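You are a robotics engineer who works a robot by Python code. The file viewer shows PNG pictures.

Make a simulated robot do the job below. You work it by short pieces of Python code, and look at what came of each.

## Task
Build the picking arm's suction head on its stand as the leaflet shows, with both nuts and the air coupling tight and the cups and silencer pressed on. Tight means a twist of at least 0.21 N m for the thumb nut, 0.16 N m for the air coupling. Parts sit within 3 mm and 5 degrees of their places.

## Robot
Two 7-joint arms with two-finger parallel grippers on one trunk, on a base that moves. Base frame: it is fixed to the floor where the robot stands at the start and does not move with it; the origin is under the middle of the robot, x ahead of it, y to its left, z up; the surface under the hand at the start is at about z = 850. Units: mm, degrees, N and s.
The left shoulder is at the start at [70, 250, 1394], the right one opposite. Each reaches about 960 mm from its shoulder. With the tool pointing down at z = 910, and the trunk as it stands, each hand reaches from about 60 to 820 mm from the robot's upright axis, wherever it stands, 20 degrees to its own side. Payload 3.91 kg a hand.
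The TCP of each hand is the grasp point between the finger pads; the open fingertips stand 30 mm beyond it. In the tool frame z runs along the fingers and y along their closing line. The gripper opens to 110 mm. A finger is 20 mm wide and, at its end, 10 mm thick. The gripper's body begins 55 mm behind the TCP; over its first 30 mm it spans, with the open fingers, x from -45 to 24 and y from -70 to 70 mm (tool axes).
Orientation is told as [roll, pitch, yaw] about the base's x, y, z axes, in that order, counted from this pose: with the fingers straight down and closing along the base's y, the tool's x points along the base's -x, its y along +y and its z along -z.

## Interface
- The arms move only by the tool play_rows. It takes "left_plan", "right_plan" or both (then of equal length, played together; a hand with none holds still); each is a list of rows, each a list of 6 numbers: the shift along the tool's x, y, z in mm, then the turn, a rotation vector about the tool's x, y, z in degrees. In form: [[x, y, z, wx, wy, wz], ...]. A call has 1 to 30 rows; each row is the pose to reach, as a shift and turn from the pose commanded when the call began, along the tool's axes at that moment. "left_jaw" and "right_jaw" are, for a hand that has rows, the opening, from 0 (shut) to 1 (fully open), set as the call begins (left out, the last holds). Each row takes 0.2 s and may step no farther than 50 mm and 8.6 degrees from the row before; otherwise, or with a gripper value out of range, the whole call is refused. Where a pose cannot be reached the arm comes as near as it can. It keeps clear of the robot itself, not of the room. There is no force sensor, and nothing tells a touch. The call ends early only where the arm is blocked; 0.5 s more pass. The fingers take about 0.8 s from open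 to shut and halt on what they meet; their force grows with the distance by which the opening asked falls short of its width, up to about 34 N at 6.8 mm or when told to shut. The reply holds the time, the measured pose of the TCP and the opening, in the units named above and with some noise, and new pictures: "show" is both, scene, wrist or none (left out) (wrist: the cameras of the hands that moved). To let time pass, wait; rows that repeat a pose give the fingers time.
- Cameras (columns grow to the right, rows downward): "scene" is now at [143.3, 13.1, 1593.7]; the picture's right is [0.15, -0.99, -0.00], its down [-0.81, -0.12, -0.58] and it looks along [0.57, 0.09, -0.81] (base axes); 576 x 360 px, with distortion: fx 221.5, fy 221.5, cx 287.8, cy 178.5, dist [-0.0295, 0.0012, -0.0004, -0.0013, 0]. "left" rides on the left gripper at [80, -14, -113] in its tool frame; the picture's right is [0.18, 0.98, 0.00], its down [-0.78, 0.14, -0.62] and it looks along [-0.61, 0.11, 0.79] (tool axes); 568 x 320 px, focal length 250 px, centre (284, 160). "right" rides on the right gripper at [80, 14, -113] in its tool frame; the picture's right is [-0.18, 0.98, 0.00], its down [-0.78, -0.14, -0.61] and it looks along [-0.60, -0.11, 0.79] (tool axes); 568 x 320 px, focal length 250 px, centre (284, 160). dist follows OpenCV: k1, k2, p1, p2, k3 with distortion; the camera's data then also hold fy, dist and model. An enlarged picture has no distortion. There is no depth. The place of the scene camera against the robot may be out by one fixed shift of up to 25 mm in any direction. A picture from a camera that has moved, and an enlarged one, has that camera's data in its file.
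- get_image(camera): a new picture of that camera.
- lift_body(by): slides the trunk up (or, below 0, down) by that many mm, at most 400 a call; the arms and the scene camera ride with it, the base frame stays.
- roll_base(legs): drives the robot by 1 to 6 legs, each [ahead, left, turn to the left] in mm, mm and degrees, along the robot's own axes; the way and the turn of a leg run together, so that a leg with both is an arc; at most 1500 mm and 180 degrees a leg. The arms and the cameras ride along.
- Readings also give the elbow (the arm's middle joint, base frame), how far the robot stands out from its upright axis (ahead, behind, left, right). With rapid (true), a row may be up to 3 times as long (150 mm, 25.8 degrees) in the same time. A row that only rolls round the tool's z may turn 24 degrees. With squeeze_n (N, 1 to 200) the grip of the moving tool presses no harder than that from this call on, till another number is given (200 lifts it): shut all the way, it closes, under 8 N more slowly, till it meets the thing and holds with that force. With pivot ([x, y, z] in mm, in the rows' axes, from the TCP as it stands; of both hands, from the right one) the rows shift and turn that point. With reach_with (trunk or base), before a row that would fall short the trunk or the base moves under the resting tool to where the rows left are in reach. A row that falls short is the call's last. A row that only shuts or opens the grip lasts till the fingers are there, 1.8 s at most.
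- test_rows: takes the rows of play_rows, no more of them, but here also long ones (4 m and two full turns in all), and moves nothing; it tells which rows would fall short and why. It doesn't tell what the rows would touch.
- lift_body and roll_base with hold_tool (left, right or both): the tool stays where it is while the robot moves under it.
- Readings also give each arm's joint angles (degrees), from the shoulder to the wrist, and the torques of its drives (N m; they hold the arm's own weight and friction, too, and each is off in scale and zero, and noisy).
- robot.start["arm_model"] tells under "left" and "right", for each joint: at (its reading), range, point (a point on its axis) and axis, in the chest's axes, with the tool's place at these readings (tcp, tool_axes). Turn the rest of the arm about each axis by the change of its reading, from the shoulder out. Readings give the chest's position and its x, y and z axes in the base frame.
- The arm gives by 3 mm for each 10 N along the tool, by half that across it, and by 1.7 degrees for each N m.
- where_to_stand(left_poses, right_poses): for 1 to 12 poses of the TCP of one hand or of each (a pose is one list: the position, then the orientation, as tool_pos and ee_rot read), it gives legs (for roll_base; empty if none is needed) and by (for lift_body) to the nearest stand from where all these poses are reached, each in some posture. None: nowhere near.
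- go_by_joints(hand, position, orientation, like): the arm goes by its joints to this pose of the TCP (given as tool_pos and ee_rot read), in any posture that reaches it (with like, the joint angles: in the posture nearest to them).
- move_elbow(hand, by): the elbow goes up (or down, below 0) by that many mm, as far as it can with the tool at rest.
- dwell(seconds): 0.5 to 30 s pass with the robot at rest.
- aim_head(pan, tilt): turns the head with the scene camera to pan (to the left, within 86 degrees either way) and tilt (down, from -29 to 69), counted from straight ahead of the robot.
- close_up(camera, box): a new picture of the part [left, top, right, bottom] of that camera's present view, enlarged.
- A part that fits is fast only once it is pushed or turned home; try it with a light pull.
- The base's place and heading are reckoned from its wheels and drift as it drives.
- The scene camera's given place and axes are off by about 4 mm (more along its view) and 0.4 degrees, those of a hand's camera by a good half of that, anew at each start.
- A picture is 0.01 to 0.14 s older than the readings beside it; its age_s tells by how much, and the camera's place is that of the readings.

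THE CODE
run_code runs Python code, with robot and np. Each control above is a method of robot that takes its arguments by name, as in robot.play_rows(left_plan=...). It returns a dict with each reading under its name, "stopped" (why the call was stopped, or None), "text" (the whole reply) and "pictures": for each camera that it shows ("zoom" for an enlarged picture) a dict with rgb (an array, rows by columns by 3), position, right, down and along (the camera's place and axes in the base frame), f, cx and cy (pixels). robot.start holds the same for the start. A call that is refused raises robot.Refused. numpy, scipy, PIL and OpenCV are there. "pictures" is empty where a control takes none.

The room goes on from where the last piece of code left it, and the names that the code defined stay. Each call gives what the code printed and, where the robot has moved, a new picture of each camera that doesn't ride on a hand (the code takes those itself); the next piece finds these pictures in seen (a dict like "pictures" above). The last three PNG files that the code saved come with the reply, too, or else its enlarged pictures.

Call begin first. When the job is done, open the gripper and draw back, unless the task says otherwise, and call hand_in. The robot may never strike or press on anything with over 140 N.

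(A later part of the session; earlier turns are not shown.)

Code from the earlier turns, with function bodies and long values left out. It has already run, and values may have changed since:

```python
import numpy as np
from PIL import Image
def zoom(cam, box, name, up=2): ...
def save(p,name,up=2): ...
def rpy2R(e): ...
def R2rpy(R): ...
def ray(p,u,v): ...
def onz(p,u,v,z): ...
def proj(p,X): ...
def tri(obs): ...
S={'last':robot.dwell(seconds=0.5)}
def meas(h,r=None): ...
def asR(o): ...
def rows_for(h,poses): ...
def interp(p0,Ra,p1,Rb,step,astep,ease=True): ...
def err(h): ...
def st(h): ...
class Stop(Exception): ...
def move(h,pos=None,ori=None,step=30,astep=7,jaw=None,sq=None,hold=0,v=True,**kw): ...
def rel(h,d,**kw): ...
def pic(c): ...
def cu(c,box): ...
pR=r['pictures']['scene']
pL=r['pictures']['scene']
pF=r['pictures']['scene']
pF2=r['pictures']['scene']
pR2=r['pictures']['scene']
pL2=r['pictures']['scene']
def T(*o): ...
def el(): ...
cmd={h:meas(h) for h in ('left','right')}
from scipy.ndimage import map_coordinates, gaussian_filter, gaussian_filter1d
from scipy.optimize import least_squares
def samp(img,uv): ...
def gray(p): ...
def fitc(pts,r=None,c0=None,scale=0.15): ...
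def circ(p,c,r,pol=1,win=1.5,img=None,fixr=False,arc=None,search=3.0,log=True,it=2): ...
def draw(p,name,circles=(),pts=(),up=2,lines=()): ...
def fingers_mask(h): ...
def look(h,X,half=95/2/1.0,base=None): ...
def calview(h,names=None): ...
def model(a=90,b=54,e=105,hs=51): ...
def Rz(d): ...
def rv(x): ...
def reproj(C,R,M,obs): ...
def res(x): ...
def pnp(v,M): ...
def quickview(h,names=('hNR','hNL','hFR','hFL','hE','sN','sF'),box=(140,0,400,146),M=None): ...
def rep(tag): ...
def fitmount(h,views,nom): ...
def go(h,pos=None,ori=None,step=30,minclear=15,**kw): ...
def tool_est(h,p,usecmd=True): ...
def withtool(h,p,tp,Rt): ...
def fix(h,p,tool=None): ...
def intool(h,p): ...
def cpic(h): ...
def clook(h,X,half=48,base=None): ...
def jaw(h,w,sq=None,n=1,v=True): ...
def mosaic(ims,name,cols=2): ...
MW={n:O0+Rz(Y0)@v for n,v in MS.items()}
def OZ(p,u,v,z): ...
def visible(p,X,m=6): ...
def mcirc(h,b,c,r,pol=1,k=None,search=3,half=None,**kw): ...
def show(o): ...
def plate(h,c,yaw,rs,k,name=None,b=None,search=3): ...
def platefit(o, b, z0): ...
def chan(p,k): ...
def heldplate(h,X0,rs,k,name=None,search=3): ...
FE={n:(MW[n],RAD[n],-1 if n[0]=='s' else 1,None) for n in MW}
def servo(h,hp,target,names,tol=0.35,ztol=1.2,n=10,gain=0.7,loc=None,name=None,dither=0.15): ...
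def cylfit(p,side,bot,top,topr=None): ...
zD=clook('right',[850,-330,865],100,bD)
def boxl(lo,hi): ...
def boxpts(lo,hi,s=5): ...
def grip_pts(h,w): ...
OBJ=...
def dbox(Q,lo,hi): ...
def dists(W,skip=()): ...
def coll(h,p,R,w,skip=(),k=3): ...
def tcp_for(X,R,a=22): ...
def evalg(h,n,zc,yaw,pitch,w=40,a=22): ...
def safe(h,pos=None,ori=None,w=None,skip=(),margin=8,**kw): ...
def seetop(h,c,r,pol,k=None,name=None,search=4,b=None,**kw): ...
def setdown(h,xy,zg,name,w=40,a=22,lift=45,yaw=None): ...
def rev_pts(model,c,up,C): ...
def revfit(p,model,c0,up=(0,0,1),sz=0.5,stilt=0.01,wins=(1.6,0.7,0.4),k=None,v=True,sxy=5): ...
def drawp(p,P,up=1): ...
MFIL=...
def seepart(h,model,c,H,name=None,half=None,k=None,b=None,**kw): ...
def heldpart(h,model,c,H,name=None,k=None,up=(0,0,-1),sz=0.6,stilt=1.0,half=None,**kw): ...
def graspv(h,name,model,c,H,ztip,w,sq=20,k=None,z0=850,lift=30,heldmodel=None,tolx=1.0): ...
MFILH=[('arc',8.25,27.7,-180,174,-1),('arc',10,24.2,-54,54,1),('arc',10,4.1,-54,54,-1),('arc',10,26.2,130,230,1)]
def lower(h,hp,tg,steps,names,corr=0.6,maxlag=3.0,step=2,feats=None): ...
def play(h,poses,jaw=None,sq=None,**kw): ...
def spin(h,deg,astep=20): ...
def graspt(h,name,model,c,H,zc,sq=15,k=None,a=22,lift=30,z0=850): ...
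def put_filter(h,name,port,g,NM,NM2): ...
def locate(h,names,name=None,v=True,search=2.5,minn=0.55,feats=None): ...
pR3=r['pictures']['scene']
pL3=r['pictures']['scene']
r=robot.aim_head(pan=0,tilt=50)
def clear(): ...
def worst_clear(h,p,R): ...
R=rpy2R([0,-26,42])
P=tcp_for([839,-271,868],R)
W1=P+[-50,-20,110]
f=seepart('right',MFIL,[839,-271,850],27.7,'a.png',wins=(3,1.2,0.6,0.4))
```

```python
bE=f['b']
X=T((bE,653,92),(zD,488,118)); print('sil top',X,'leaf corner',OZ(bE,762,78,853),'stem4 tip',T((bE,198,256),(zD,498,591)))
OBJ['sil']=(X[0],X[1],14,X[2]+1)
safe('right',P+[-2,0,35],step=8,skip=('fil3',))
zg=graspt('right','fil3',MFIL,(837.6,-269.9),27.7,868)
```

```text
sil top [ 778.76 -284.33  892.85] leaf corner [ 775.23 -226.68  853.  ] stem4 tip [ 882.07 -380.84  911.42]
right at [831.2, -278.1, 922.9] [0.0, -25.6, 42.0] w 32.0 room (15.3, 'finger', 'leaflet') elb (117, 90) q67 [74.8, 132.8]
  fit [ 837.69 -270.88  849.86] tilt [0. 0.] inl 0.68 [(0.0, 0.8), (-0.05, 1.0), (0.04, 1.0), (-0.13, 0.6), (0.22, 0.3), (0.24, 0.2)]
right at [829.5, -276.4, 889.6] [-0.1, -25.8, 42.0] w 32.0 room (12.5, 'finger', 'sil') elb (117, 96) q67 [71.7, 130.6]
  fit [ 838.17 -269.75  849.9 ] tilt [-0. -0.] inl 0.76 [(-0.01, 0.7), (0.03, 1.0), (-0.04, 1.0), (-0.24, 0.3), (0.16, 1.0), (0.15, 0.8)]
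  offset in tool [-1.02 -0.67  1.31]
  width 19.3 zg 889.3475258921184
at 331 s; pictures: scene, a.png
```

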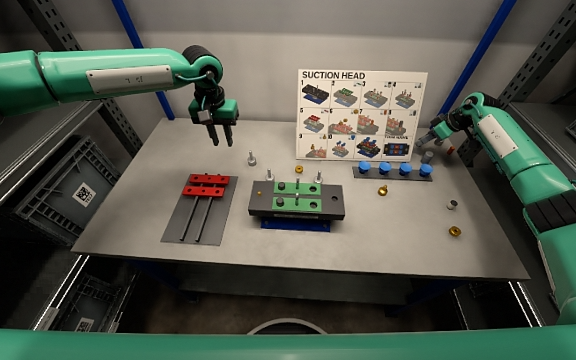

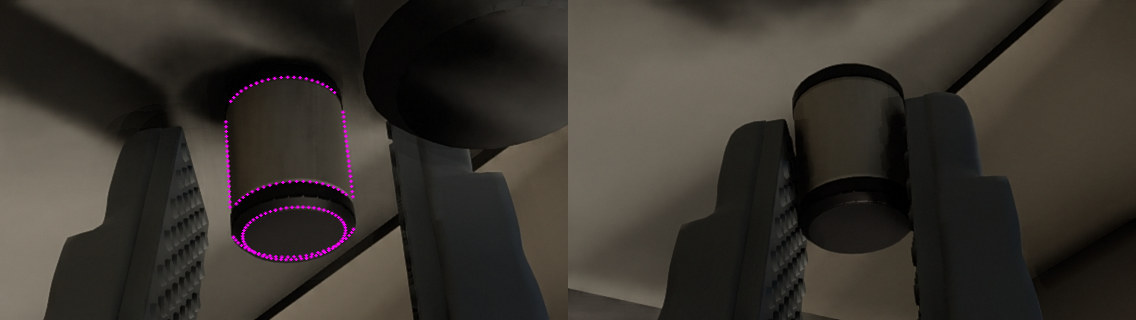

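```python
safe('right',cmd['right'][0]+[-3,-8,60],step=10,skip=('fil3',))
safe('right',[780,-270,1000],step=15,skip=('fil3',))
safe('right',[720,-100,1000],[0,-26,65],step=20,skip=('fil3',))
setdown('right',(655,-5),zg,'fil3',yaw=72)
safe('right',[655,-5,980],[0,0,80],step=15)
spin('right',276.35); safe('right',[655,-5,935],[0,0,-3.65],step=15); st('right')
g=graspv('right','fil3',MFIL,(655,-5),27.7,14.7,40,heldmodel=MFILH)
```

```text
right at [827.8, -283.9, 979.7] [0.0, -26.0, 42.0] w 19.3 room (20.5, 'finger', 'leaflet') elb (117, 78) q67 [79.4, 135.4]
right at [781.1, -268.6, 1000.8] [0.0, -26.0, 42.0] w 19.3 room (27.6, 'finger', 'leaflet') elb (117, 40) q67 [80.4, 143.7]
right at [720.8, -99.5, 1000.9] [0.2, -25.9, 64.8] w 19.3 room (42.2, 'finger', 'leaflet') elb (117, 53) q67 [83.8, 144.3]
right at [651.9, -14.3, 1000.8] [-0.1, -25.8, 71.8] w 19.3 room (73.9, 'finger', 'stand') elb (117, 59) q67 [83.9, 152.7]
right at [653.2, -12.6, 896.7] [-0.2, -25.8, 71.8] w 19.3 room (32.9, 'finger', 'cup1') elb (117, 64) q67 [74.4, 147.0]
  down -1.882466517890748
right at [653.0, -12.4, 933.6] [0.2, -25.8, 72.0] w 40.0 room (23.0, 'finger', 'cup1') elb (116, 60) q67 [77.9, 148.7]
right at [657.6, -5.0, 980.1] [-0.1, 0.1, 80.1] w 40.0 room (31.7, 'finger', 'fil3') elb (116, 109) q67 [104.3, 151.6]
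right at [654.6, -4.6, 934.3] [0.0, 0.1, -3.7] w 40.0 room (29.1, 'finger', 'fil3') elb (116, 94) q67 [88.5, -121.6]
right t 350.4 pos [654.6, -4.6, 934.3] rot [0.0, 0.1, -3.7] w 40.0 err [-0.4  0.4 -0.7] [ 0.01  0.1  -0.05] q [69.5, 45.3, -79.5, 101.0, -105.0, 88.5, -121.6]
  fit [657.01  -5.12 849.51] tilt [0. 0.] inl 0.9 [(0.04, 0.8), (-0.04, 1.0), (0.05, 1.0), (0.0, 1.0), (0.09, 0.8), (0.13, 0.7)]
right at [656.2, -5.8, 894.2] [0.0, 0.1, -3.7] w 40.0 room (29.3, 'body', 'stand') elb (116, 97) q67 [84.2, -122.6]
  fit [655.86  -5.1  849.44] tilt [ 0. -0.] inl 0.93 [(0.04, 0.9), (-0.05, 1.0), (-0.0, 1.0), (0.0, 0.9), (0.09, 0.9), (0.13, 0.9)]
  offset in tool [0.87 0.73 0.2 ]
  width 18.8
  fit [ 0.72 -0.06 44.98] tilt [0.12 0.02] inl 0.77 [(0.02, 0.7), (-0.02, 1.0), (0.01, 1.0), (0.19, 0.7)]
  before [ 0.81  0.   44.9 ] held [ 0.72 -0.06 44.98] [ 0. -0. -1.]
at 354 s; pictures: scene, a.png
```

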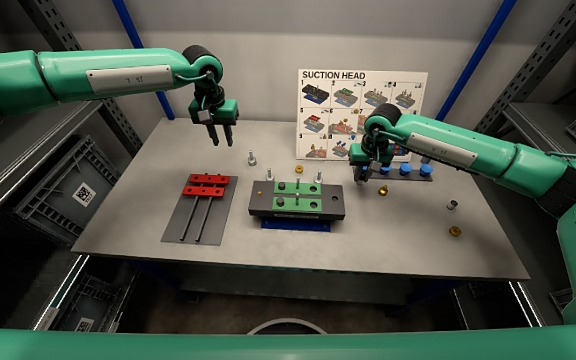

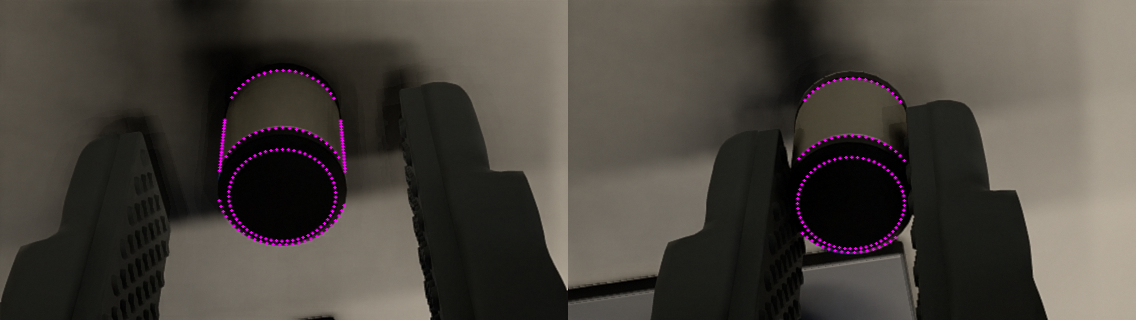

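```python
put_filter('right','fil3','FR',g,['gNR','sN','sF','hE','fFL','fNL'],['gNR','sN','sF','hE','fFL','fNL'])
```

```text
right at [660.0, -5.5, 1033.8] [0.1, 0.2, -3.6] w 18.6 room (46.1, 'finger', 'cup1') elb (116, 88) q67 [96.8, -120.8]
right at [594.2, 152.6, 1034.1] [-0.1, 0.3, -3.6] w 18.6 room (34.3, 'finger', 'studF') elb (116, 189) q67 [99.1, -98.5]
right at [595.8, 152.9, 984.1] [-0.1, -0.1, -3.4] w 18.6 room (15.7, 'finger', 'studF') elb (116, 187) q67 [95.1, -99.4]
  loc ['gNR', 'sN', 'hE', 'fFL'] tool [595.03 152.75 983.34] vs est [-0.33  0.45 -0.77  0.1   0.05 -0.15] res [0.9 0.9 1.2 0.4]
  servo 5 first [-0.48 -0.75 -4.36] last [-0.37  0.3  -0.88] n 4
  base z 931.25 xy err [-0.42 -0.54] lag 0.38 n 4 w 18.6 tq [14.57, -1.3, 7.36, -0.24, 0.4, 0.21, -0.21]
  base z 926.82 xy err [ 0.19 -0.68] lag -0.05 n 4 w 18.6 tq [14.05, -0.61, 7.7, 0.9, 0.38, 0.18, -0.1]
  base z 922.55 xy err [-0.91  0.48] lag -0.83 n 4 w 18.6 tq [15.09, 0.7, 7.36, 0.33, 0.41, 0.26, -0.24]
  base z 921.41 xy err [-0.15  0.06] lag 0.54 n 4 w 18.6 tq [14.84, -0.32, 7.85, 0.92, 0.41, 0.28, -0.21]
  fit [ 1.03 -0.11 44.9 ] tilt [-0.34 -0.07] inl 0.82 [(0.02, 0.8), (-0.05, 1.0)]
right at [594.3, 152.1, 997.3] [0.0, 0.0, -3.7] w 29.7 room (10.9, 'finger', 'studF') elb (116, 190) q67 [96.2, -99.0]
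  loc ['gNR', 'sN', 'hE', 'fFL'] tool [594.06 152.5  996.42] vs est [ 0.02  0.31 -0.66  0.04  0.03 -0.08] res [0.4 0.7 0.7 0.1]
  top [593.25 152.16 946.  ] r 8.23 rms 0.05 n 0.94 tool [594.06 152.5  996.42]
  off port [-0.27  0.13 18.  ]
right at [593.3, 150.8, 1035.2] [0.0, 0.0, -3.5] w 29.7 room (16.8, 'finger', 'studF') elb (116, 187) q67 [99.0, -98.3]
at 367 s; pictures: scene, a.png
```

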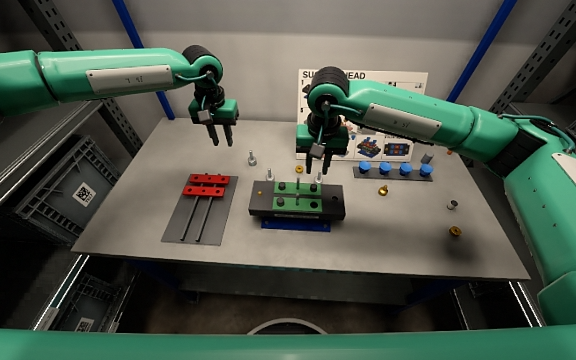

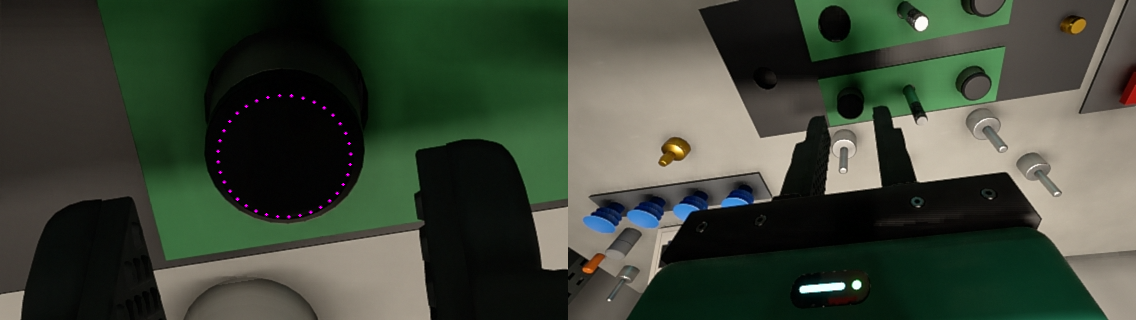

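```python
safe('right',[620,0,1020],step=25,jaw=40)
r=robot.lift_body(by=250,hold_tool='both'); S['last']=r; print(r['stopped']); el(); st('right'); st('left')
S['last']=robot.move_elbow(hand='right',by=-120); el(); st('right')
R=rpy2R([0,0,-30])
for P in ([620,-100,980],[600,-200,950],[580,-285,935],[580,-285,895],[492,-260,920],[492,-260,885]): print(P,worst_clear('right',P,R))
```

```text
right at [620.4, -0.0, 1020.7] [0.1, 0.0, -3.5] w 39.5 room (34.4, 'finger', 'studF') elb (116, 76) q67 [95.9, -116.1]
None
elbows [489.1, 656.6, 1416.2] [401.0, -278.4, 1325.5] clear (154, 107) chest [76.8, 223.5, 1491.1]
right t 372.7 pos [620.6, 0.5, 1019.6] rot [0.0, 0.0, -3.5] w 39.5 err [ 0.6  0.5 -0.4] [ 0.11 -0.07  0.15] q [57.3, 42.5, -86.9, 94.9, -116.4, 73.4, -120.6]
left t 372.7 pos [700.5, 410.7, 1034.6] rot [0.2, 0.0, -3.5] w 30.1 err [ 0.5  0.7 -0.4] [ 0.05 -0.16  0.15] q [79.0, 29.3, -113.8, 79.6, -95.4, 59.8, -129.8]
elbows [488.5, 655.0, 1414.0] [331.9, -235.3, 1206.2] clear (156, 145) chest [76.1, 224.1, 1492.7]
right t 374.1 pos [622.4, 1.0, 1020.1] rot [0.0, 0.0, -3.5] w 39.5 err [2.4 1.  0.1] [ 0.11 -0.07  0.15] q [31.6, 34.1, -48.9, 94.7, -134.9, 92.4, -134.4]
[620, -100, 980] (np.float64(74.24248537345625), np.float64(581.9397147897977))
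[600, -200, 950] (np.float64(40.01628786914233), np.float64(604.2113615694685))
[580, -285, 935] (np.float64(19.308734063306474), np.float64(628.3450402045289))
[580, -285, 895] (np.float64(35.60187909068463), np.float64(652.5804955326439))
[492, -260, 920] (np.float64(-5.4603097378633265), np.float64(569.5137272179056))
[492, -260, 885] (np.float64(6.577371202648578), np.float64(593.6195940075016))
at 374 s; pictures: scene
```

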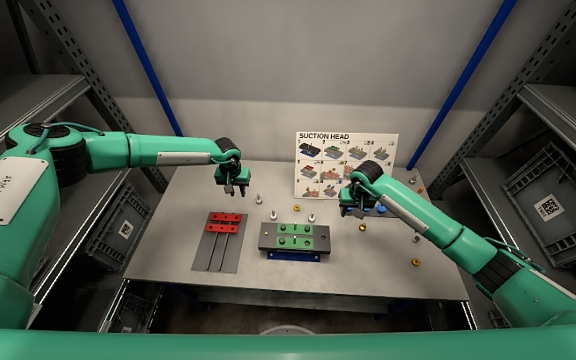

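```python
R=rpy2R([0,0,-35])
safe('right',[610,-120,975],R,step=20)
safe('right',[595,-210,950],R,step=20)
safe('right',[580.4,-285.5,932],R,step=20); el()
g=graspv('right','fil2',MFIL,(580.4,-285.5),27.7,14.7,40,heldmodel=MFILH)
```

```text
right at [609.9, -120.7, 976.2] [0.2, -0.2, -35.2] w 39.5 room (55.0, 'finger', 'coup') elb (155, 97) q67 [84.8, -116.7]
right at [595.1, -210.2, 950.2] [0.1, -0.1, -35.2] w 39.5 room (52.3, 'finger', 'coup') elb (156, 65) q67 [77.9, -126.3]
right at [582.5, -284.5, 931.7] [0.1, -0.1, -35.2] w 39.5 room (26.2, 'finger', 'fil2') elb (157, 44) q67 [71.8, -134.5]
elbows [490.0, 654.2, 1413.6] [231.4, -329.8, 1247.1] clear (157, 44) chest [76.8, 222.5, 1492.3]
  fit [ 581.79 -288.34  849.44] tilt [ 0. -0.] inl 0.81 [(0.05, 0.7), (-0.01, 1.0), (0.07, 1.0), (0.0, 0.9), (0.13, 0.8), (0.13, 0.8)]
right at [582.3, -287.3, 895.3] [0.1, -0.1, -35.2] w 39.5 room (63.0, 'finger', 'nut2') elb (157, 60) q67 [68.5, -137.6]
  fit [ 581.47 -288.81  849.23] tilt [ 0. -0.] inl 0.78 [(0.08, 0.5), (-0.01, 1.0), (0.07, 1.0), (0.1, 0.9), (0.09, 0.8), (0.09, 0.9)]
  offset in tool [ 0.09 -1.16  1.19]
  fit [ 581.41 -288.1   849.42] tilt [-0. -0.] inl 0.78 [(0.07, 0.5), (-0.01, 1.0), (0.02, 1.0), (0.06, 0.9), (0.07, 0.8), (0.1, 0.9)]
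  offset in tool [-0.    1.24 -0.27]
  fit [ 581.7  -288.42  849.18] tilt [ 0. -0.] inl 0.8 [(0.1, 0.5), (-0.01, 1.0), (0.07, 1.0), (0.1, 0.9), (0.08, 0.8), (0.1, 1.0)]
  offset in tool [-0.56 -0.04  0.14]
  width 18.9
  fit [-0.52 -0.16 44.73] tilt [ 0.1  -0.13] inl 0.71 [(0.06, 0.5), (0.01, 1.0), (0.01, 1.0), (-0.04, 1.0)]
  before [-0.42  0.   44.84] held [-0.52 -0.16 44.73] [ 0.  0. -1.]
at 384 s; pictures: scene, a.png
```

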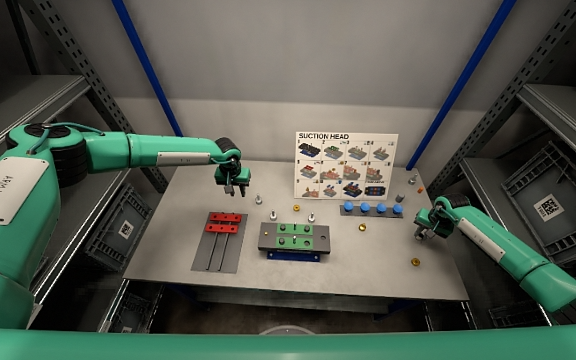

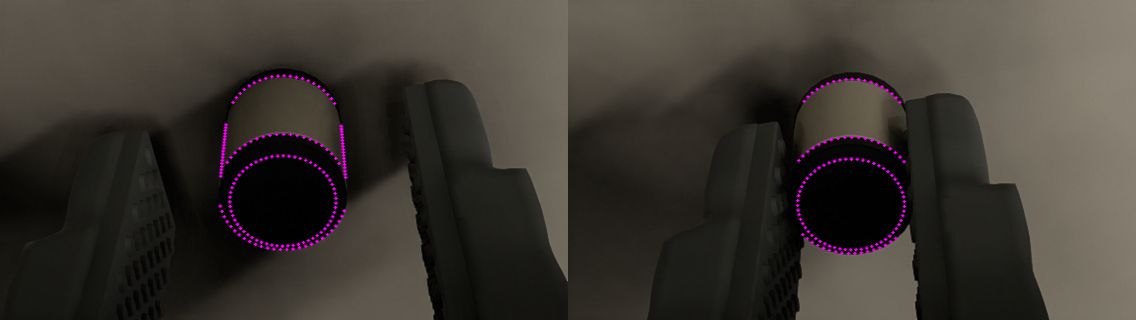

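```python
safe('right',[585,-200,965],step=20,skip=('fil2',))
safe('right',[600,-60,1000],[0,0,-10],step=25,skip=('fil2',))
put_filter('right','fil2','NR',g,['sN','sF','hE','fFL','fNL','fFR'],['sN','sF','hE','fFL','fNL','fFR'])
```

```text
right at [586.9, -199.3, 966.4] [0.2, 0.3, -35.0] w 18.9 room (48.3, 'finger', 'table') elb (158, 56) q67 [79.4, -123.3]
right at [600.8, -58.5, 998.5] [-0.3, 0.2, -9.8] w 18.9 room (67.4, 'finger', 'coup') elb (158, 104) q67 [88.3, -132.7]
right at [601.0, -60.4, 1036.5] [0.0, 0.1, -3.4] w 18.9 room (93.1, 'finger', 'coup') elb (158, 98) q67 [91.9, -137.4]
right at [541.0, 155.8, 1035.5] [0.0, 0.1, -3.5] w 18.9 room (34.4, 'finger', 'studN') elb (155, 215) q67 [97.9, -112.5]
right at [538.5, 156.6, 983.7] [-0.1, 0.1, -3.4] w 18.9 room (15.9, 'finger', 'studN') elb (155, 216) q67 [91.3, -114.0]
  loc ['sN', 'hE', 'fFL', 'fNL', 'fFR'] tool [538.78 156.78 983.29] vs est [-0.07  0.7  -0.45  0.04  0.06 -0.07] res [0.9 0.5 0.3 0.2 1.7]
  servo 3 first [ 0.58 -1.47 -4.58] last [-0.34 -0.18 -0.06] n 5
  base z 930.60 xy err [0.26 1.12] lag 0.56 n 4 w 18.9 tq [10.83, -1.05, 4.41, 8.5, 0.27, 0.19, -0.15]
  base z 926.33 xy err [-1.45  0.34] lag 0.29 n 3 w 18.9 tq [10.38, -0.41, 3.32, 7.67, 0.57, 0.17, -0.17]
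  base z 922.63 xy err [-0.59  0.3 ] lag 0.09 n 3 w 18.9 tq [10.55, -0.53, 4.45, 8.27, 0.29, 0.19, -0.1]
  base z 920.40 xy err [-0.19 -0.27] lag 0.36 n 2 w 18.9 tq [10.13, 0.41, 4.14, 8.28, 0.63, 0.34, -0.08]
  fit [-0.36 -0.05 44.6 ] tilt [-0.1  0. ] inl 0.91 [(-0.0, 0.9), (-0.04, 1.0)]
right at [538.7, 155.3, 994.1] [-0.2, 0.1, -3.5] w 29.7 room (11.2, 'finger', 'studN') elb (154, 217) q67 [92.6, -113.6]
  loc ['sN', 'hE', 'fFL', 'fNL', 'fFR'] tool [538.95 155.54 993.89] vs est [ 0.28  0.57 -0.08  0.07  0.01 -0.04] res [0.2 0.4 0.6 0.4 1.2]
  top [539.76 155.57 946.  ] r 8.23 rms 0.05 n 0.96 tool [538.95 155.54 993.89]
  off port [ 0.13  0.1  18.  ]
right at [540.0, 156.2, 1033.7] [-0.2, 0.1, -3.5] w 29.7 room (17.2, 'finger', 'studN') elb (154, 211) q67 [97.6, -112.1]
at 399 s; pictures: scene, a.png
```

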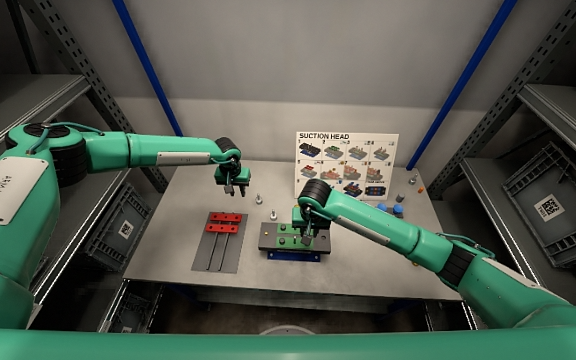

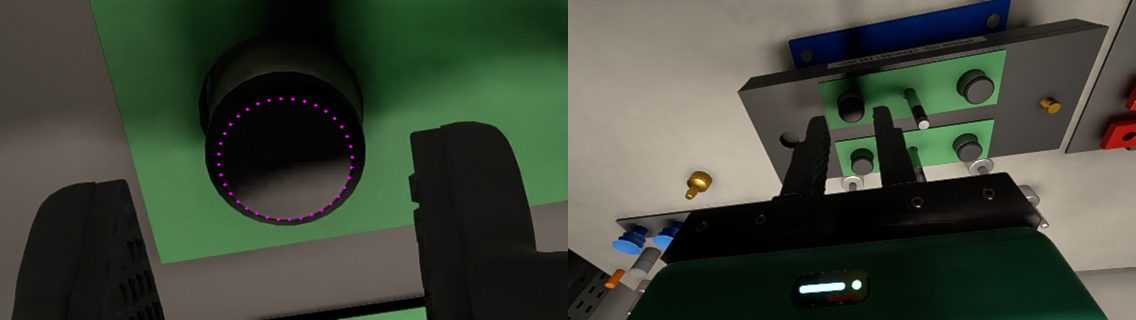

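```python
R=rpy2R([0,0,-3.65])
safe('right',[640,115,1035],R,step=25,jaw=36); bs0=cpic('right'); zs0=clook('right',[678,121.5,880],48,bs0)
safe('right',[678,121.5,1000],R,step=20); safe('right',[678,121.5,960],R,step=15)
bs=cpic('right'); zs=clook('right',[678,121.5,880],56,bs); save(zs,'a.png'); save(zs0,'b.png')
o,_=seetop('right',[678,121.5,911],3.0,-1,b=bs); o0,_=seetop('right',[678,121.5,911],3.0,-1,b=bs0)
```

```text
right at [642.0, 116.5, 1035.1] [-0.2, 0.2, -3.5] w 35.8 room (31.8, 'finger', 'studN') elb (154, 218) q67 [92.9, -123.9]
right at [679.5, 123.1, 998.7] [-0.2, 0.2, -3.3] w 35.8 room (59.1, 'finger', 'stem3') elb (154, 247) q67 [87.7, -129.2]
right at [679.4, 123.0, 959.8] [-0.2, 0.2, -3.5] w 35.8 room (19.2, 'finger', 'stem3') elb (154, 258) q67 [82.8, -130.8]
  top [678.15 122.67 911.  ] r 2.94 rms 0.11 n 0.78 tool [679.3  122.7  959.98]
  top [673.42 117.89 911.  ] r 3.56 rms 0.27 n 0.62 tool [ 641.28  116.08 1034.9 ]
at 404 s; pictures: scene, a.png, b.png
```

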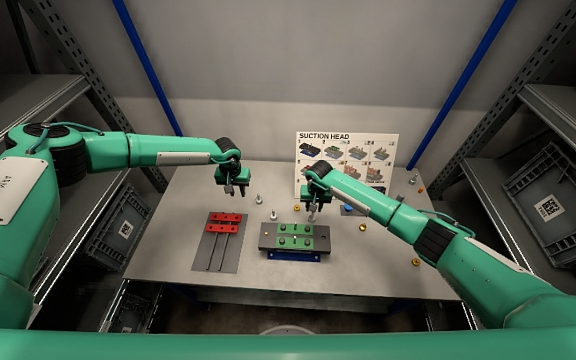

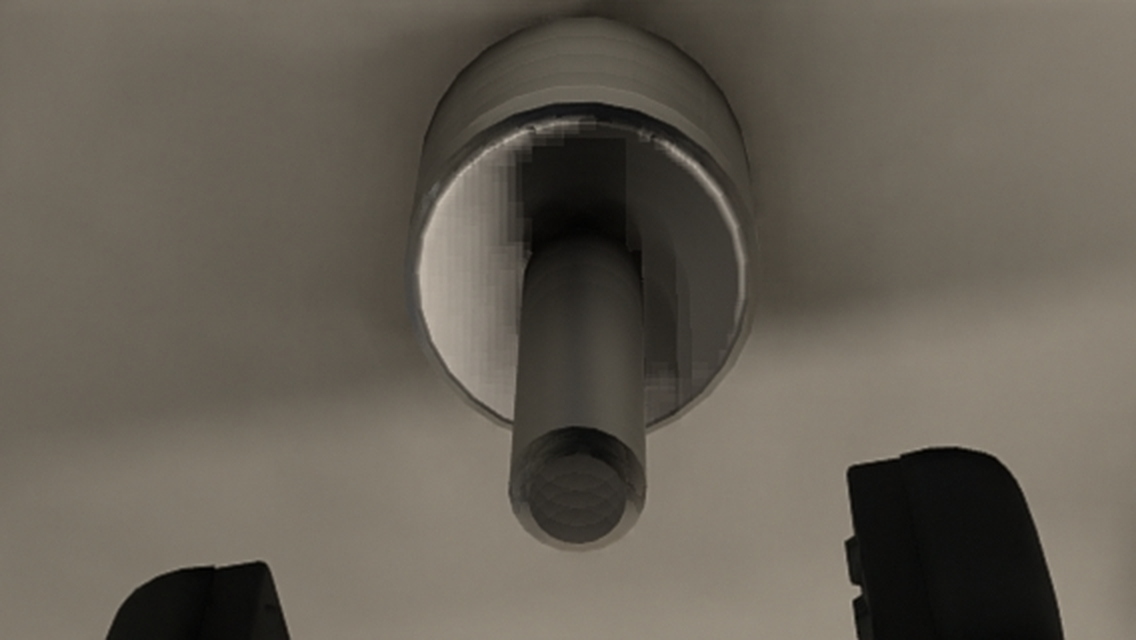

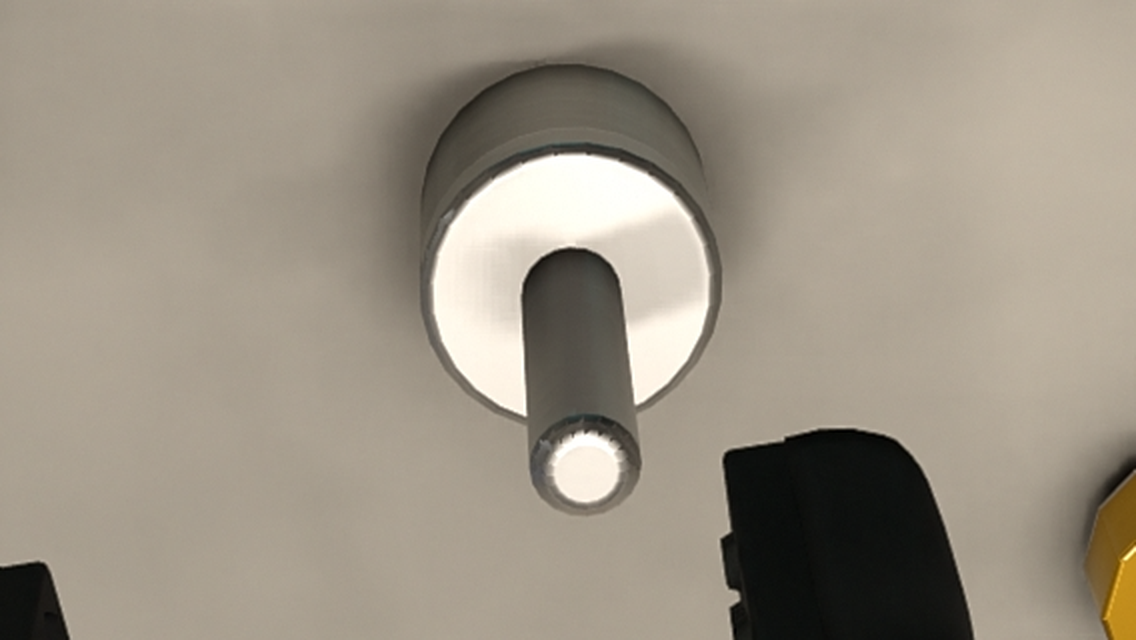

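```python
def rad(p,uv,c,z): return np.linalg.norm(OZ(p,*uv,z)[:2]-c)
def sil(p,uv,c):
    d=ray(p,uv[0]/2,uv[1]/2)[:2]; d/=np.linalg.norm(d); w=c-p['position'][:2]; return abs(d[0]*w[1]-d[1]*w[0])
def res(x):
    c=x[:2]; c2=x[2:4]; Rc,h1,rp,h2,ht=x[4:9]; z0=849.6; e=[]
    e+=[rad(zs,q,c,z0)-Rc for q in ((585,17),(460,72),(705,72))]+[rad(zs,q,c,z0+h1)-Rc for q in ((582,103),(470,138),(690,137),(470,409),(715,392))]
    e+=[sil(zs,q,c)-Rc for q in ((412,220),(752,220))]+[sil(zs,q,c)-rp for q in ((517,350),(644,350))]+[rad(zs,q,c,z0+h2)-rp for q in ((578,427),(578,551),(509,490),(646,490))]
    e+=[rad(zs0,q,c2,z0)-Rc for q in ((567,64),(460,109),(670,108))]+[rad(zs0,q,c2,z0+h1)-Rc for q in ((572,143),(480,396),(680,381),(421,280),(721,275))]
    e+=[rad(zs0,(572,247),c2,z0+ht)-rp]+[rad(zs0,q,c2,z0+h2)-rp for q in ((585,414),(585,515),(529,466),(641,466))]
    return e
s=least_squares(res,[678,122,678,122,15,21,4.5,59,22]); print(s.x,np.round(s.fun,2))
print('tip flat',[(H,rad(zs,(577,497),s.x[:2],849.6+H).round(2)) for H in (60,61,62,63)],rad(zs,(529,497),s.x[:2],849.6+61))
```

```text
[678.24 122.45 678.45 121.93  14.89  22.18   4.95  60.83  23.56] [ 0.07  0.08 -0.06 -0.03  0.15  0.11  0.19  0.26 -0.08 -0.16  0.06  0.13 -0.03 -0.11 -0.06  0.02 -0.1   0.1  -0.12 -0.09 -0.41  0.03  0.06 -0.01
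 -0.   -0.09  0.01  0.07  0.01]
tip flat [(60, np.float64(0.93)), (61, np.float64(0.43)), (62, np.float64(0.08)), (63, np.float64(0.58))] 3.4765456011502986
at 404 s; pictures: none, as the robot has not moved
```

```python
def coarse(p,model,c0,up=(0,0,1),k=None,rng_=4.0):
    g=chan(p,k) if k else np.log(gray(p)+10); g=gaussian_filter(g,1.0); C=p['position']; c0=np.array(c0,float); up=np.array(up,float)
    P,Tn,pol,gid=rev_pts(model,c0,up,C); uv=proj(p,P); t=proj(p,P+0.01*Tn)-uv; t/=np.linalg.norm(t,axis=1)[:,None]; nr=np.c_[-t[:,1],t[:,0]]
    ctr=proj(p,c0+np.outer((P-c0)@up,up)); nr*=np.sign(((uv-ctr)*nr).sum(1))[:,None]
    dx=np.arange(-rng_,rng_+.01,0.2); G=np.stack(np.meshgrid(dx,dx),-1).reshape(-1,2); G=np.c_[G,np.zeros(len(G))]
    UV=proj(p,P[None]+G[:,None]); d=samp(g,UV+1.5*nr)-samp(g,UV-1.5*nr); d=np.where(pol==0,np.abs(d),d*pol)
    return c0+G[np.argmax((np.sign(d)*np.sqrt(np.abs(d))).sum(1))]
_revfit=revfit
def revfit(p,model,c0,up=(0,0,1),k=None,wins=None,**kw):
    rg=4.5 if wins and wins[0]>=2.5 else 2.5
    return _revfit(p,model,coarse(p,model,c0,up,k,rg),up=up,k=k,wins=(0.5,0.4,0.35),**kw)
MSTEM=[('arc',15,0.1,-60,60,0),('arc',15,22,-72,72,1),('arc',15,22,100,145,0),('arc',15,22,-145,-100,0),('arc',14,23,-140,140,-1),('arc',5,60.5,-60,60,1),('arc',5,60.5,110,250,0),('sil',5,28,56,1,0),('sil',5,28,56,-1,0)]
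MSTEMH=[('arc',15,0.1,-54,54,0),('arc',15,22,-60,60,1),('arc',14,23,-50,50,-1),('arc',5,60.5,-60,60,1),('arc',5,60.5,130,230,0),('arc',3.5,62,-180,174,0)]
f=revfit(zs0,MSTEM,[678,122,850]); im0=drawp(zs0,f['P'])
f=seepart('right',MSTEM,[678,122,850],62); mosaic([im0,f['im']],'b.png')
g=graspv('right','stem3',MSTEM,f['c'],62,29,36,heldmodel=MSTEMH,sq=25)
```

```text
fit [678.57 121.92 849.85] tilt [-0. -0.] inl 0.98 [(0.02, 1.0), (0.02, 1.0), (-0.01, 1.0), (0.02, 1.0), (0.08, 0.9), (0.13, 1.0), (0.02, 1.0), (0.08, 1.0), (0.07, 1.0)]
  fit [678.38 122.51 849.57] tilt [-0. -0.] inl 0.88 [(-0.0, 1.0), (0.01, 0.9), (0.01, 1.0), (0.08, 1.0), (0.07, 0.7), (0.13, 0.8), (0.02, 1.0), (0.07, 1.0), (0.01, 0.9)]
  fit [678.37 122.53 849.61] tilt [-0. -0.] inl 0.88 [(-0.06, 1.0), (0.08, 0.9), (0.04, 0.9), (0.14, 1.0), (0.07, 0.6), (0.15, 0.9), (0.07, 1.0), (0.07, 1.0), (-0.06, 0.9)]
right at [678.1, 122.4, 909.2] [-0.3, 0.1, -3.4] w 35.8 room (39.3, 'cam', 'studF') elb (155, 278) q67 [76.7, -133.6]
  fit [679.1  122.28 849.98] tilt [-0. -0.] inl 0.76 [(-0.08, 1.0), (0.06, 0.7), (0.07, 0.5), (0.14, 0.8), (-0.01, 0.3), (0.14, 1.0), (0.06, 1.0), (0.07, 1.0), (-0.01, 0.9)]
  offset in tool [-1.32  0.64  0.18]
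  fit [678.83 123.21 849.71] tilt [-0. -0.] inl 0.77 [(-0.02, 1.0), (0.05, 0.7), (-0.0, 0.6), (0.13, 0.8), (0.02, 0.3), (0.13, 1.0), (0.07, 1.0), (0.07, 1.0), (0.06, 1.0)]
  offset in tool [ 0.01  0.22 -0.17]
  width 9.0
  fit [ 0.33 -0.05 59.18] tilt [-0.66  0.08] inl 0.96 [(0.01, 1.0), (0.07, 1.0), (-0.07, 1.0), (0.06, 0.9), (0.13, 0.8), (-0.01, 1.0)]
  before [-0.06  0.   58.83] held [ 0.33 -0.05 59.18] [-0.01 -0.   -1.  ]
at 408 s; pictures: scene, b.png, a.png
```

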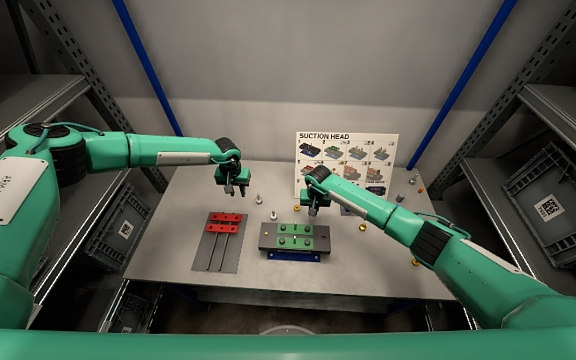

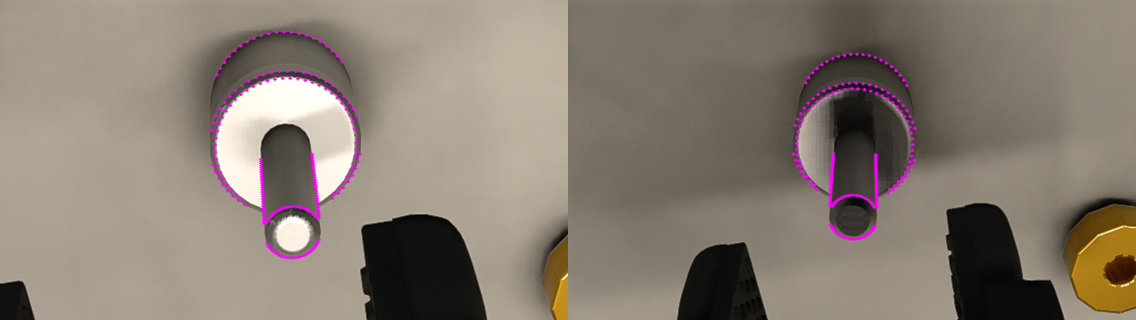

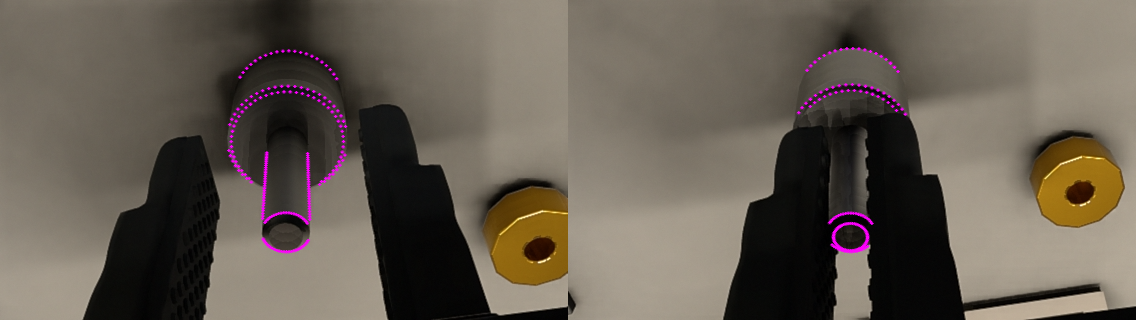

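```python
def put_stem(h,name,port,g,NM):
    del OBJ[name]; hp=g['c'].copy(); hp[1]*=0.3; R=rpy2R([0,0,-3.65])
    tg=FE['f'+port][0]*0.7+MW['h'+port]*0.3; tg[2]=949
    safe(h,np.r_[cmd[h][0][:2],1072],R,step=20)
    safe(h,np.r_[tg[:2],1072],step=30)
    safe(h,tg+[0,0,5]-R@hp,step=15)
    g1=heldpart(h,MSTEMH,hp,62); assert np.linalg.norm(g1['c']-hp)<1.2
    locate(h,NM)
    e=servo(h,hp,tg,NM,tol=0.4); assert np.linalg.norm(e[:2])<0.9
    P,lag=lower(h,hp,tg*0.5+MW['h'+port]*0.5,[4,4,4,4,2.8],NM,maxlag=1.8)
    assert P[2]<932.8
    g2=heldpart(h,MSTEMH[1:],hp,62); assert abs(g2['c'][2]-hp[2])<1.5
    jaw(h,24,v=False)
    safe(h,cmd[h][0]+[0,0,42],step=8,skip=('stand',))
    tp,Rt=locate(h,NM); b1=withtool(h,pic(h),tp,Rt)
    f=seepart(h,MSTEM,MW['h'+port]+[0,0,3],62,'a.png',b=b1,sz=0.3); print('  off port',f['c']-MW['h'+port])
    OBJ['cap'+port]=(*MW['h'+port][:2],15,954); OBJ['pin'+port]=(*MW['h'+port][:2],5,993); del OBJ['fil'+port]; del FE['f'+port]; STEM[port]=f['c']
    safe(h,np.r_[cmd[h][0][:2],1050],step=15)
STEM={}
put_stem('right','stem3','FR',g,['sN','sF','hE','fFL','fNL','fNR'])
```

```text
right at [677.4, 121.5, 1073.4] [-0.3, 0.1, -3.4] w 9.0 room (51.4, 'finger', 'stand') elb (155, 233) q67 [96.2, -126.3]
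right at [593.5, 151.6, 1072.4] [-0.3, 0.0, -3.4] w 9.0 room (68.9, 'finger', 'studF') elb (154, 223) q67 [99.9, -115.7]
right at [594.9, 150.2, 1012.6] [-0.2, 0.1, -3.5] w 9.0 room (26.9, 'finger', 'studF') elb (154, 227) q67 [93.0, -118.4]
  fit [ 0.2  -0.03 59.37] tilt [-0.64  0.12] inl 0.85 [(-0.01, 1.0), (-0.01, 0.8), (-0.05, 0.2), (-0.0, 0.9), (0.13, 0.9), (-0.0, 1.0)]
  loc ['sN', 'sF', 'hE', 'fFL', 'fNR'] tool [ 594.61  150.8  1012.76] vs est [ 0.01 -0.    0.07  0.02  0.01 -0.05] res [0.3 0.3 0.8 0.1 0.8]
  servo 3 first [-0.78  1.56 -4.58] last [ 0.29 -0.16 -0.62] n 5
  base z 945.90 xy err [-0.43 -1.37] lag 0.28 n 5 w 9.0 tq [12.71, -1.84, 4.94, 5.77, 0.3, 0.34, -0.2]
  base z 942.15 xy err [ 0.2  -1.04] lag 0.54 n 4 w 9.0 tq [11.94, -0.52, 5.33, 7.7, 0.54, 0.1, -0.17]
  base z 938.05 xy err [ 0.92 -0.48] lag 0.43 n 4 w 9.0 tq [12.66, -0.11, 5.0, 6.77, 0.3, 0.22, -0.16]
  base z 934.20 xy err [-0.19 -0.51] lag 0.58 n 4 w 9.0 tq [12.55, -0.86, 4.66, 6.56, 0.35, 0.22, -0.18]
  base z 931.67 xy err [-0.61  0.09] lag 0.85 n 4 w 9.0 tq [11.93, -1.18, 4.67, 7.26, 0.33, 0.2, -0.15]
  fit [ 0.32 -0.1  59.21] tilt [-0.63  0.04] inl 0.85 [(0.0, 0.9), (-0.07, 0.3), (-0.01, 0.8), (0.13, 0.9), (-0.01, 1.0)]
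right at [595.1, 152.3, 1033.1] [-0.3, 0.1, -3.4] w 23.9 room (19.6, 'finger', 'studF') elb (155, 226) q67 [95.5, -117.5]
  loc ['sN', 'sF', 'hE', 'fFL', 'fNR'] tool [ 594.75  152.66 1033.69] vs est [ 0.09  0.68  0.5   0.03  0.03 -0.08] res [0.1 0.5 1.  0.2 0.6]
  fit [593.78 152.   930.8 ] tilt [-0.  0.] inl 0.92 [(0.01, 1.0), (0.06, 0.9), (0.02, 0.9), (-0.01, 1.0), (0.05, 0.8), (0.08, 0.8), (0.03, 1.0), (0.12, 1.0), (0.1, 1.0)]
  off port [ 0.26 -0.03  2.8 ]
right at [594.1, 152.7, 1049.6] [-0.3, 0.1, -3.4] w 23.9 room (19.3, 'finger', 'pinFR') elb (155, 226) q67 [97.2, -116.7]
at 421 s; pictures: scene, a.png
```

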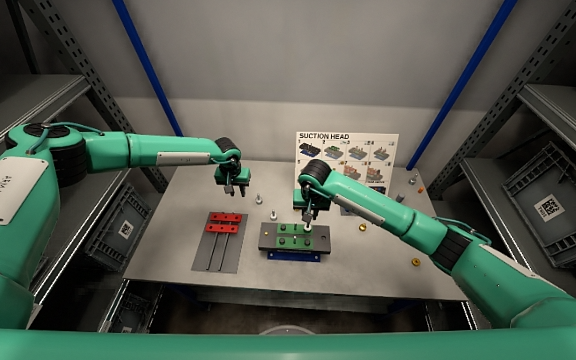

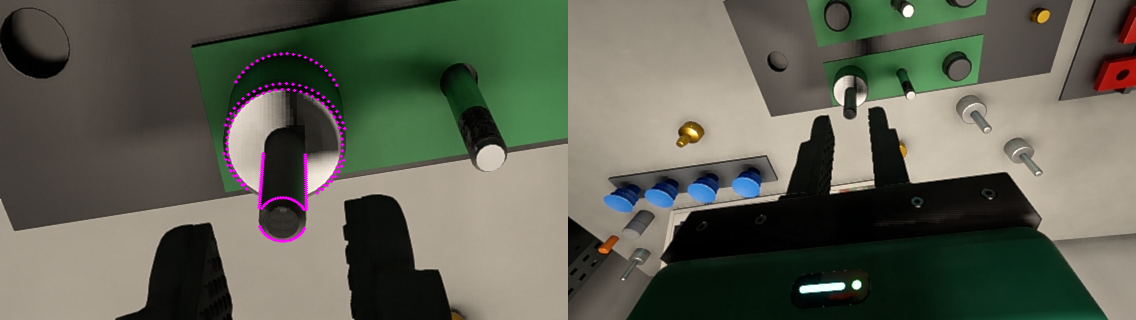

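```python
safe('right',[720,-70,1030],[0,0,-20],step=25,jaw=30)
r=robot.lift_body(by=-240,hold_tool='both'); S['last']=r; print(r['stopped']); el(); st('right'); st('left')
R=rpy2R([0,0,-3.65])
safe('left',[690,284,1020],R,step=25,jaw=36); safe('left',[690,284,958],R,step=15)
g=graspv('left','stem2',MSTEM,(690,284),62,29,36,heldmodel=MSTEMH,sq=25)
```

```text
right at [718.1, -67.2, 1030.8] [0.2, 0.2, -20.1] w 30.2 room (25.1, 'finger', 'pinFR') elb (158, 149) q67 [86.8, -130.4]
None
elbows [469.9, 695.2, 1301.7] [425.6, -260.7, 1091.6] clear (117, 126) chest [76.9, 224.2, 1252.6]
right t 428.3 pos [718.5, -67.0, 1030.1] rot [0.2, 0.2, -20.1] w 30.2 err [-1.5  3.   0.1] [ 0.26  0.12 -0.1 ] q [58.2, 38.0, -44.6, 89.7, -116.7, 111.8, -123.3]
left t 428.3 pos [699.2, 410.6, 1036.3] rot [0.2, 0.0, -3.5] w 30.1 err [-0.8  0.6  1.3] [ 0.05 -0.16  0.15] q [99.4, 36.1, -106.9, 93.1, -83.2, 78.3, -128.5]
left at [689.2, 282.9, 1020.8] [0.4, -0.1, -3.4] w 35.7 room (79.1, 'finger', 'stem2') elb (203, 128) q67 [77.2, -117.9]
left at [690.7, 283.0, 958.9] [0.3, 0.0, -3.4] w 35.7 room (17.2, 'finger', 'stem2') elb (209, 128) q67 [73.0, -117.9]
  fit [688.28 283.37 849.81] tilt [-0.  0.] inl 0.87 [(0.01, 1.0), (0.01, 1.0), (0.08, 1.0), (0.11, 0.8), (0.08, 0.5), (0.14, 1.0), (0.01, 1.0), (0.01, 1.0), (0.07, 1.0)]
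left at [689.3, 282.8, 908.0] [0.3, -0.1, -3.4] w 35.7 room (47.6, 'body', 'stand') elb (217, 128) q67 [69.7, -117.7]
  fit [689.03 283.33 849.61] tilt [-0. -0.] inl 0.78 [(-0.01, 1.0), (0.07, 0.7), (0.12, 1.0), (0.05, 1.0), (-0.11, 0.2), (0.16, 1.0), (0.07, 1.0), (-0.01, 1.0), (0.06, 1.0)]
  offset in tool [-0.2   0.11 -0.35]
  width 9.0
  fit [-0.19 -0.09 59.15] tilt [-0.17 -0.09] inl 0.9 [(-0.01, 0.9), (0.06, 1.0), (-0.15, 0.5), (0.06, 1.0), (0.14, 0.9), (-0.0, 0.9)]
  before [-0.21  0.   58.65] held [-0.19 -0.09 59.15] [-0.  0. -1.]
at 436 s; pictures: scene, a.png
```

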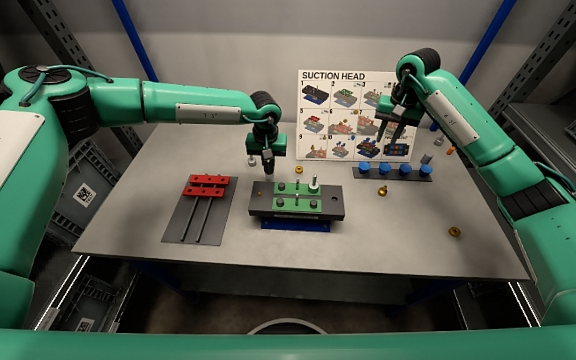

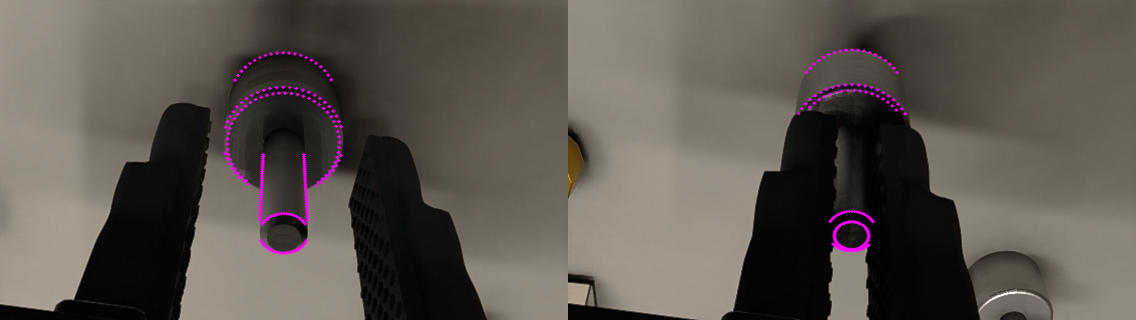

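```python
put_stem('left','stem2','FL',g,['sN','sF','hE','fNL','fNR'])
Image.open('a.png').save('b.png')
R=rpy2R([0,0,-3.65])
safe('left',[770,352.6,1020],R,step=25,jaw=36); safe('left',[770,352.6,958],R,step=15)
g=graspv('left','stem1',MSTEM,(770,352.6),62,29,36,heldmodel=MSTEMH,sq=25)
```

```text
left at [688.8, 284.8, 1072.6] [0.1, 0.0, -3.5] w 9.0 room (50.9, 'finger', 'stand') elb (201, 130) q67 [81.0, -118.5]
left at [599.9, 240.9, 1072.0] [0.1, -0.2, -3.5] w 9.0 room (68.9, 'finger', 'studF') elb (211, 130) q67 [79.0, -103.5]
left at [599.8, 241.8, 1011.1] [0.1, 0.0, -3.5] w 9.0 room (26.8, 'finger', 'studF') elb (213, 130) q67 [75.2, -102.4]
  fit [-0.22 -0.02 59.37] tilt [-0.29 -0.05] inl 0.88 [(-0.01, 1.0), (-0.02, 0.8), (-0.09, 0.3), (0.06, 1.0), (0.13, 1.0), (-0.01, 0.9)]
  loc ['sN', 'sF', 'hE', 'fNL'] tool [ 599.57  241.5  1012.81] vs est [-0.22 -0.24  0.63 -0.   -0.02  0.01] res [0.4 0.3 0.3 0.5]
  servo 5 first [-0.61  0.07 -4.66] last [ 0.1  -0.14 -0.08] n 4
  base z 945.05 xy err [-0.21  0.04] lag -0.03 n 4 w 9.0 tq [21.36, 2.32, 8.46, -3.01, 0.0, 0.23, 0.18]
  base z 941.78 xy err [-0.45 -0.14] lag 0.70 n 4 w 9.0 tq [21.19, 3.15, 8.31, -2.93, -0.1, 0.03, 0.17]
  base z 936.79 xy err [0.06 0.24] lag -0.29 n 3 w 9.0 tq [20.92, 3.36, 8.26, -2.87, -0.01, 0.19, 0.14]
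  base z 933.19 xy err [-0.11  0.92] lag 0.11 n 3 w 9.0 tq [21.08, 2.69, 8.15, -2.7, -0.14, 0.03, 0.17]
  base z 930.36 xy err [0.39 0.66] lag 0.08 n 3 w 9.0 tq [20.71, 3.6, 7.95, -2.41, -0.11, 0.04, 0.17]
  fit [-0.15  0.03 59.36] tilt [-0.32 -0.  ] inl 0.88 [(0.05, 0.9), (-0.15, 0.4), (-0.0, 0.9), (0.13, 1.0), (-0.0, 1.0)]
left at [597.6, 240.7, 1031.9] [0.1, 0.1, -3.6] w 24.0 room (18.9, 'finger', 'studF') elb (216, 130) q67 [76.4, -102.7]
  loc ['sN', 'sF', 'hE', 'fNL'] tool [ 598.72  241.51 1031.55] vs est [ 0.89 -0.01  0.15  0.09 -0.03 -0.01] res [0.7 0.6 0.5 0.6]
  fit [598.55 241.21 930.81] tilt [-0. -0.] inl 0.86 [(0.01, 1.0), (0.01, 0.8), (0.01, 0.9), (0.07, 0.8), (0.01, 0.7), (0.07, 0.9), (0.01, 1.0), (0.14, 1.0), (0.14, 0.9)]
  off port [-0.69 -0.65  2.81]
left at [597.3, 241.7, 1050.8] [0.1, 0.1, -3.6] w 24.0 room (18.7, 'finger', 'pinFL') elb (210, 130) q67 [78.0, -103.0]
left at [769.7, 353.0, 1018.4] [0.1, 0.3, -3.6] w 36.1 room (23.9, 'finger', 'pinFL') elb (193, 130) q67 [79.1, -134.1]
left at [769.5, 351.3, 959.3] [0.1, -0.1, -3.5] w 36.1 room (17.3, 'finger', 'stem1') elb (194, 130) q67 [74.6, -134.1]
  fit [770.47 352.14 849.79] tilt [-0. -0.] inl 0.82 [(0.01, 0.9), (0.01, 1.0), (0.14, 0.4), (0.11, 0.8), (0.01, 0.5), (0.08, 0.9), (0.0, 1.0), (0.01, 1.0), (0.07, 1.0)]
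left at [769.9, 354.2, 908.5] [0.1, -0.1, -3.5] w 36.1 room (55.3, 'finger', 'tray') elb (205, 130) q67 [70.9, -134.7]
  fit [770.35 352.74 849.71] tilt [-0.  0.] inl 0.73 [(-0.01, 1.0), (-0.0, 0.6), (-0.01, 0.8), (-0.03, 1.0), (-0.15, 0.1), (0.14, 1.0), (0.06, 1.0), (0.01, 0.9), (0.05, 0.9)]
  offset in tool [-0.54 -1.21 -0.15]
  fit [770.98 353.1  849.88] tilt [-0.  0.] inl 0.74 [(-0.01, 1.0), (-0.01, 0.6), (0.02, 0.8), (-0.06, 1.0), (-0.16, 0.1), (0.11, 1.0), (0.1, 1.0), (0.03, 0.9), (0.03, 1.0)]
  offset in tool [-0.11  0.66 -0.16]
  width 8.9
  fit [-0.35  0.02 59.24] tilt [-0.31  0.02] inl 0.89 [(-0.0, 1.0), (0.06, 1.0), (-0.22, 0.2), (0.07, 0.9), (0.12, 1.0), (-0.0, 1.0)]
  before [ 0.03  0.   58.84] held [-0.35  0.02 59.24] [-0.01 -0.   -1.  ]
at 459 s; pictures: scene, b.png, a.png
```

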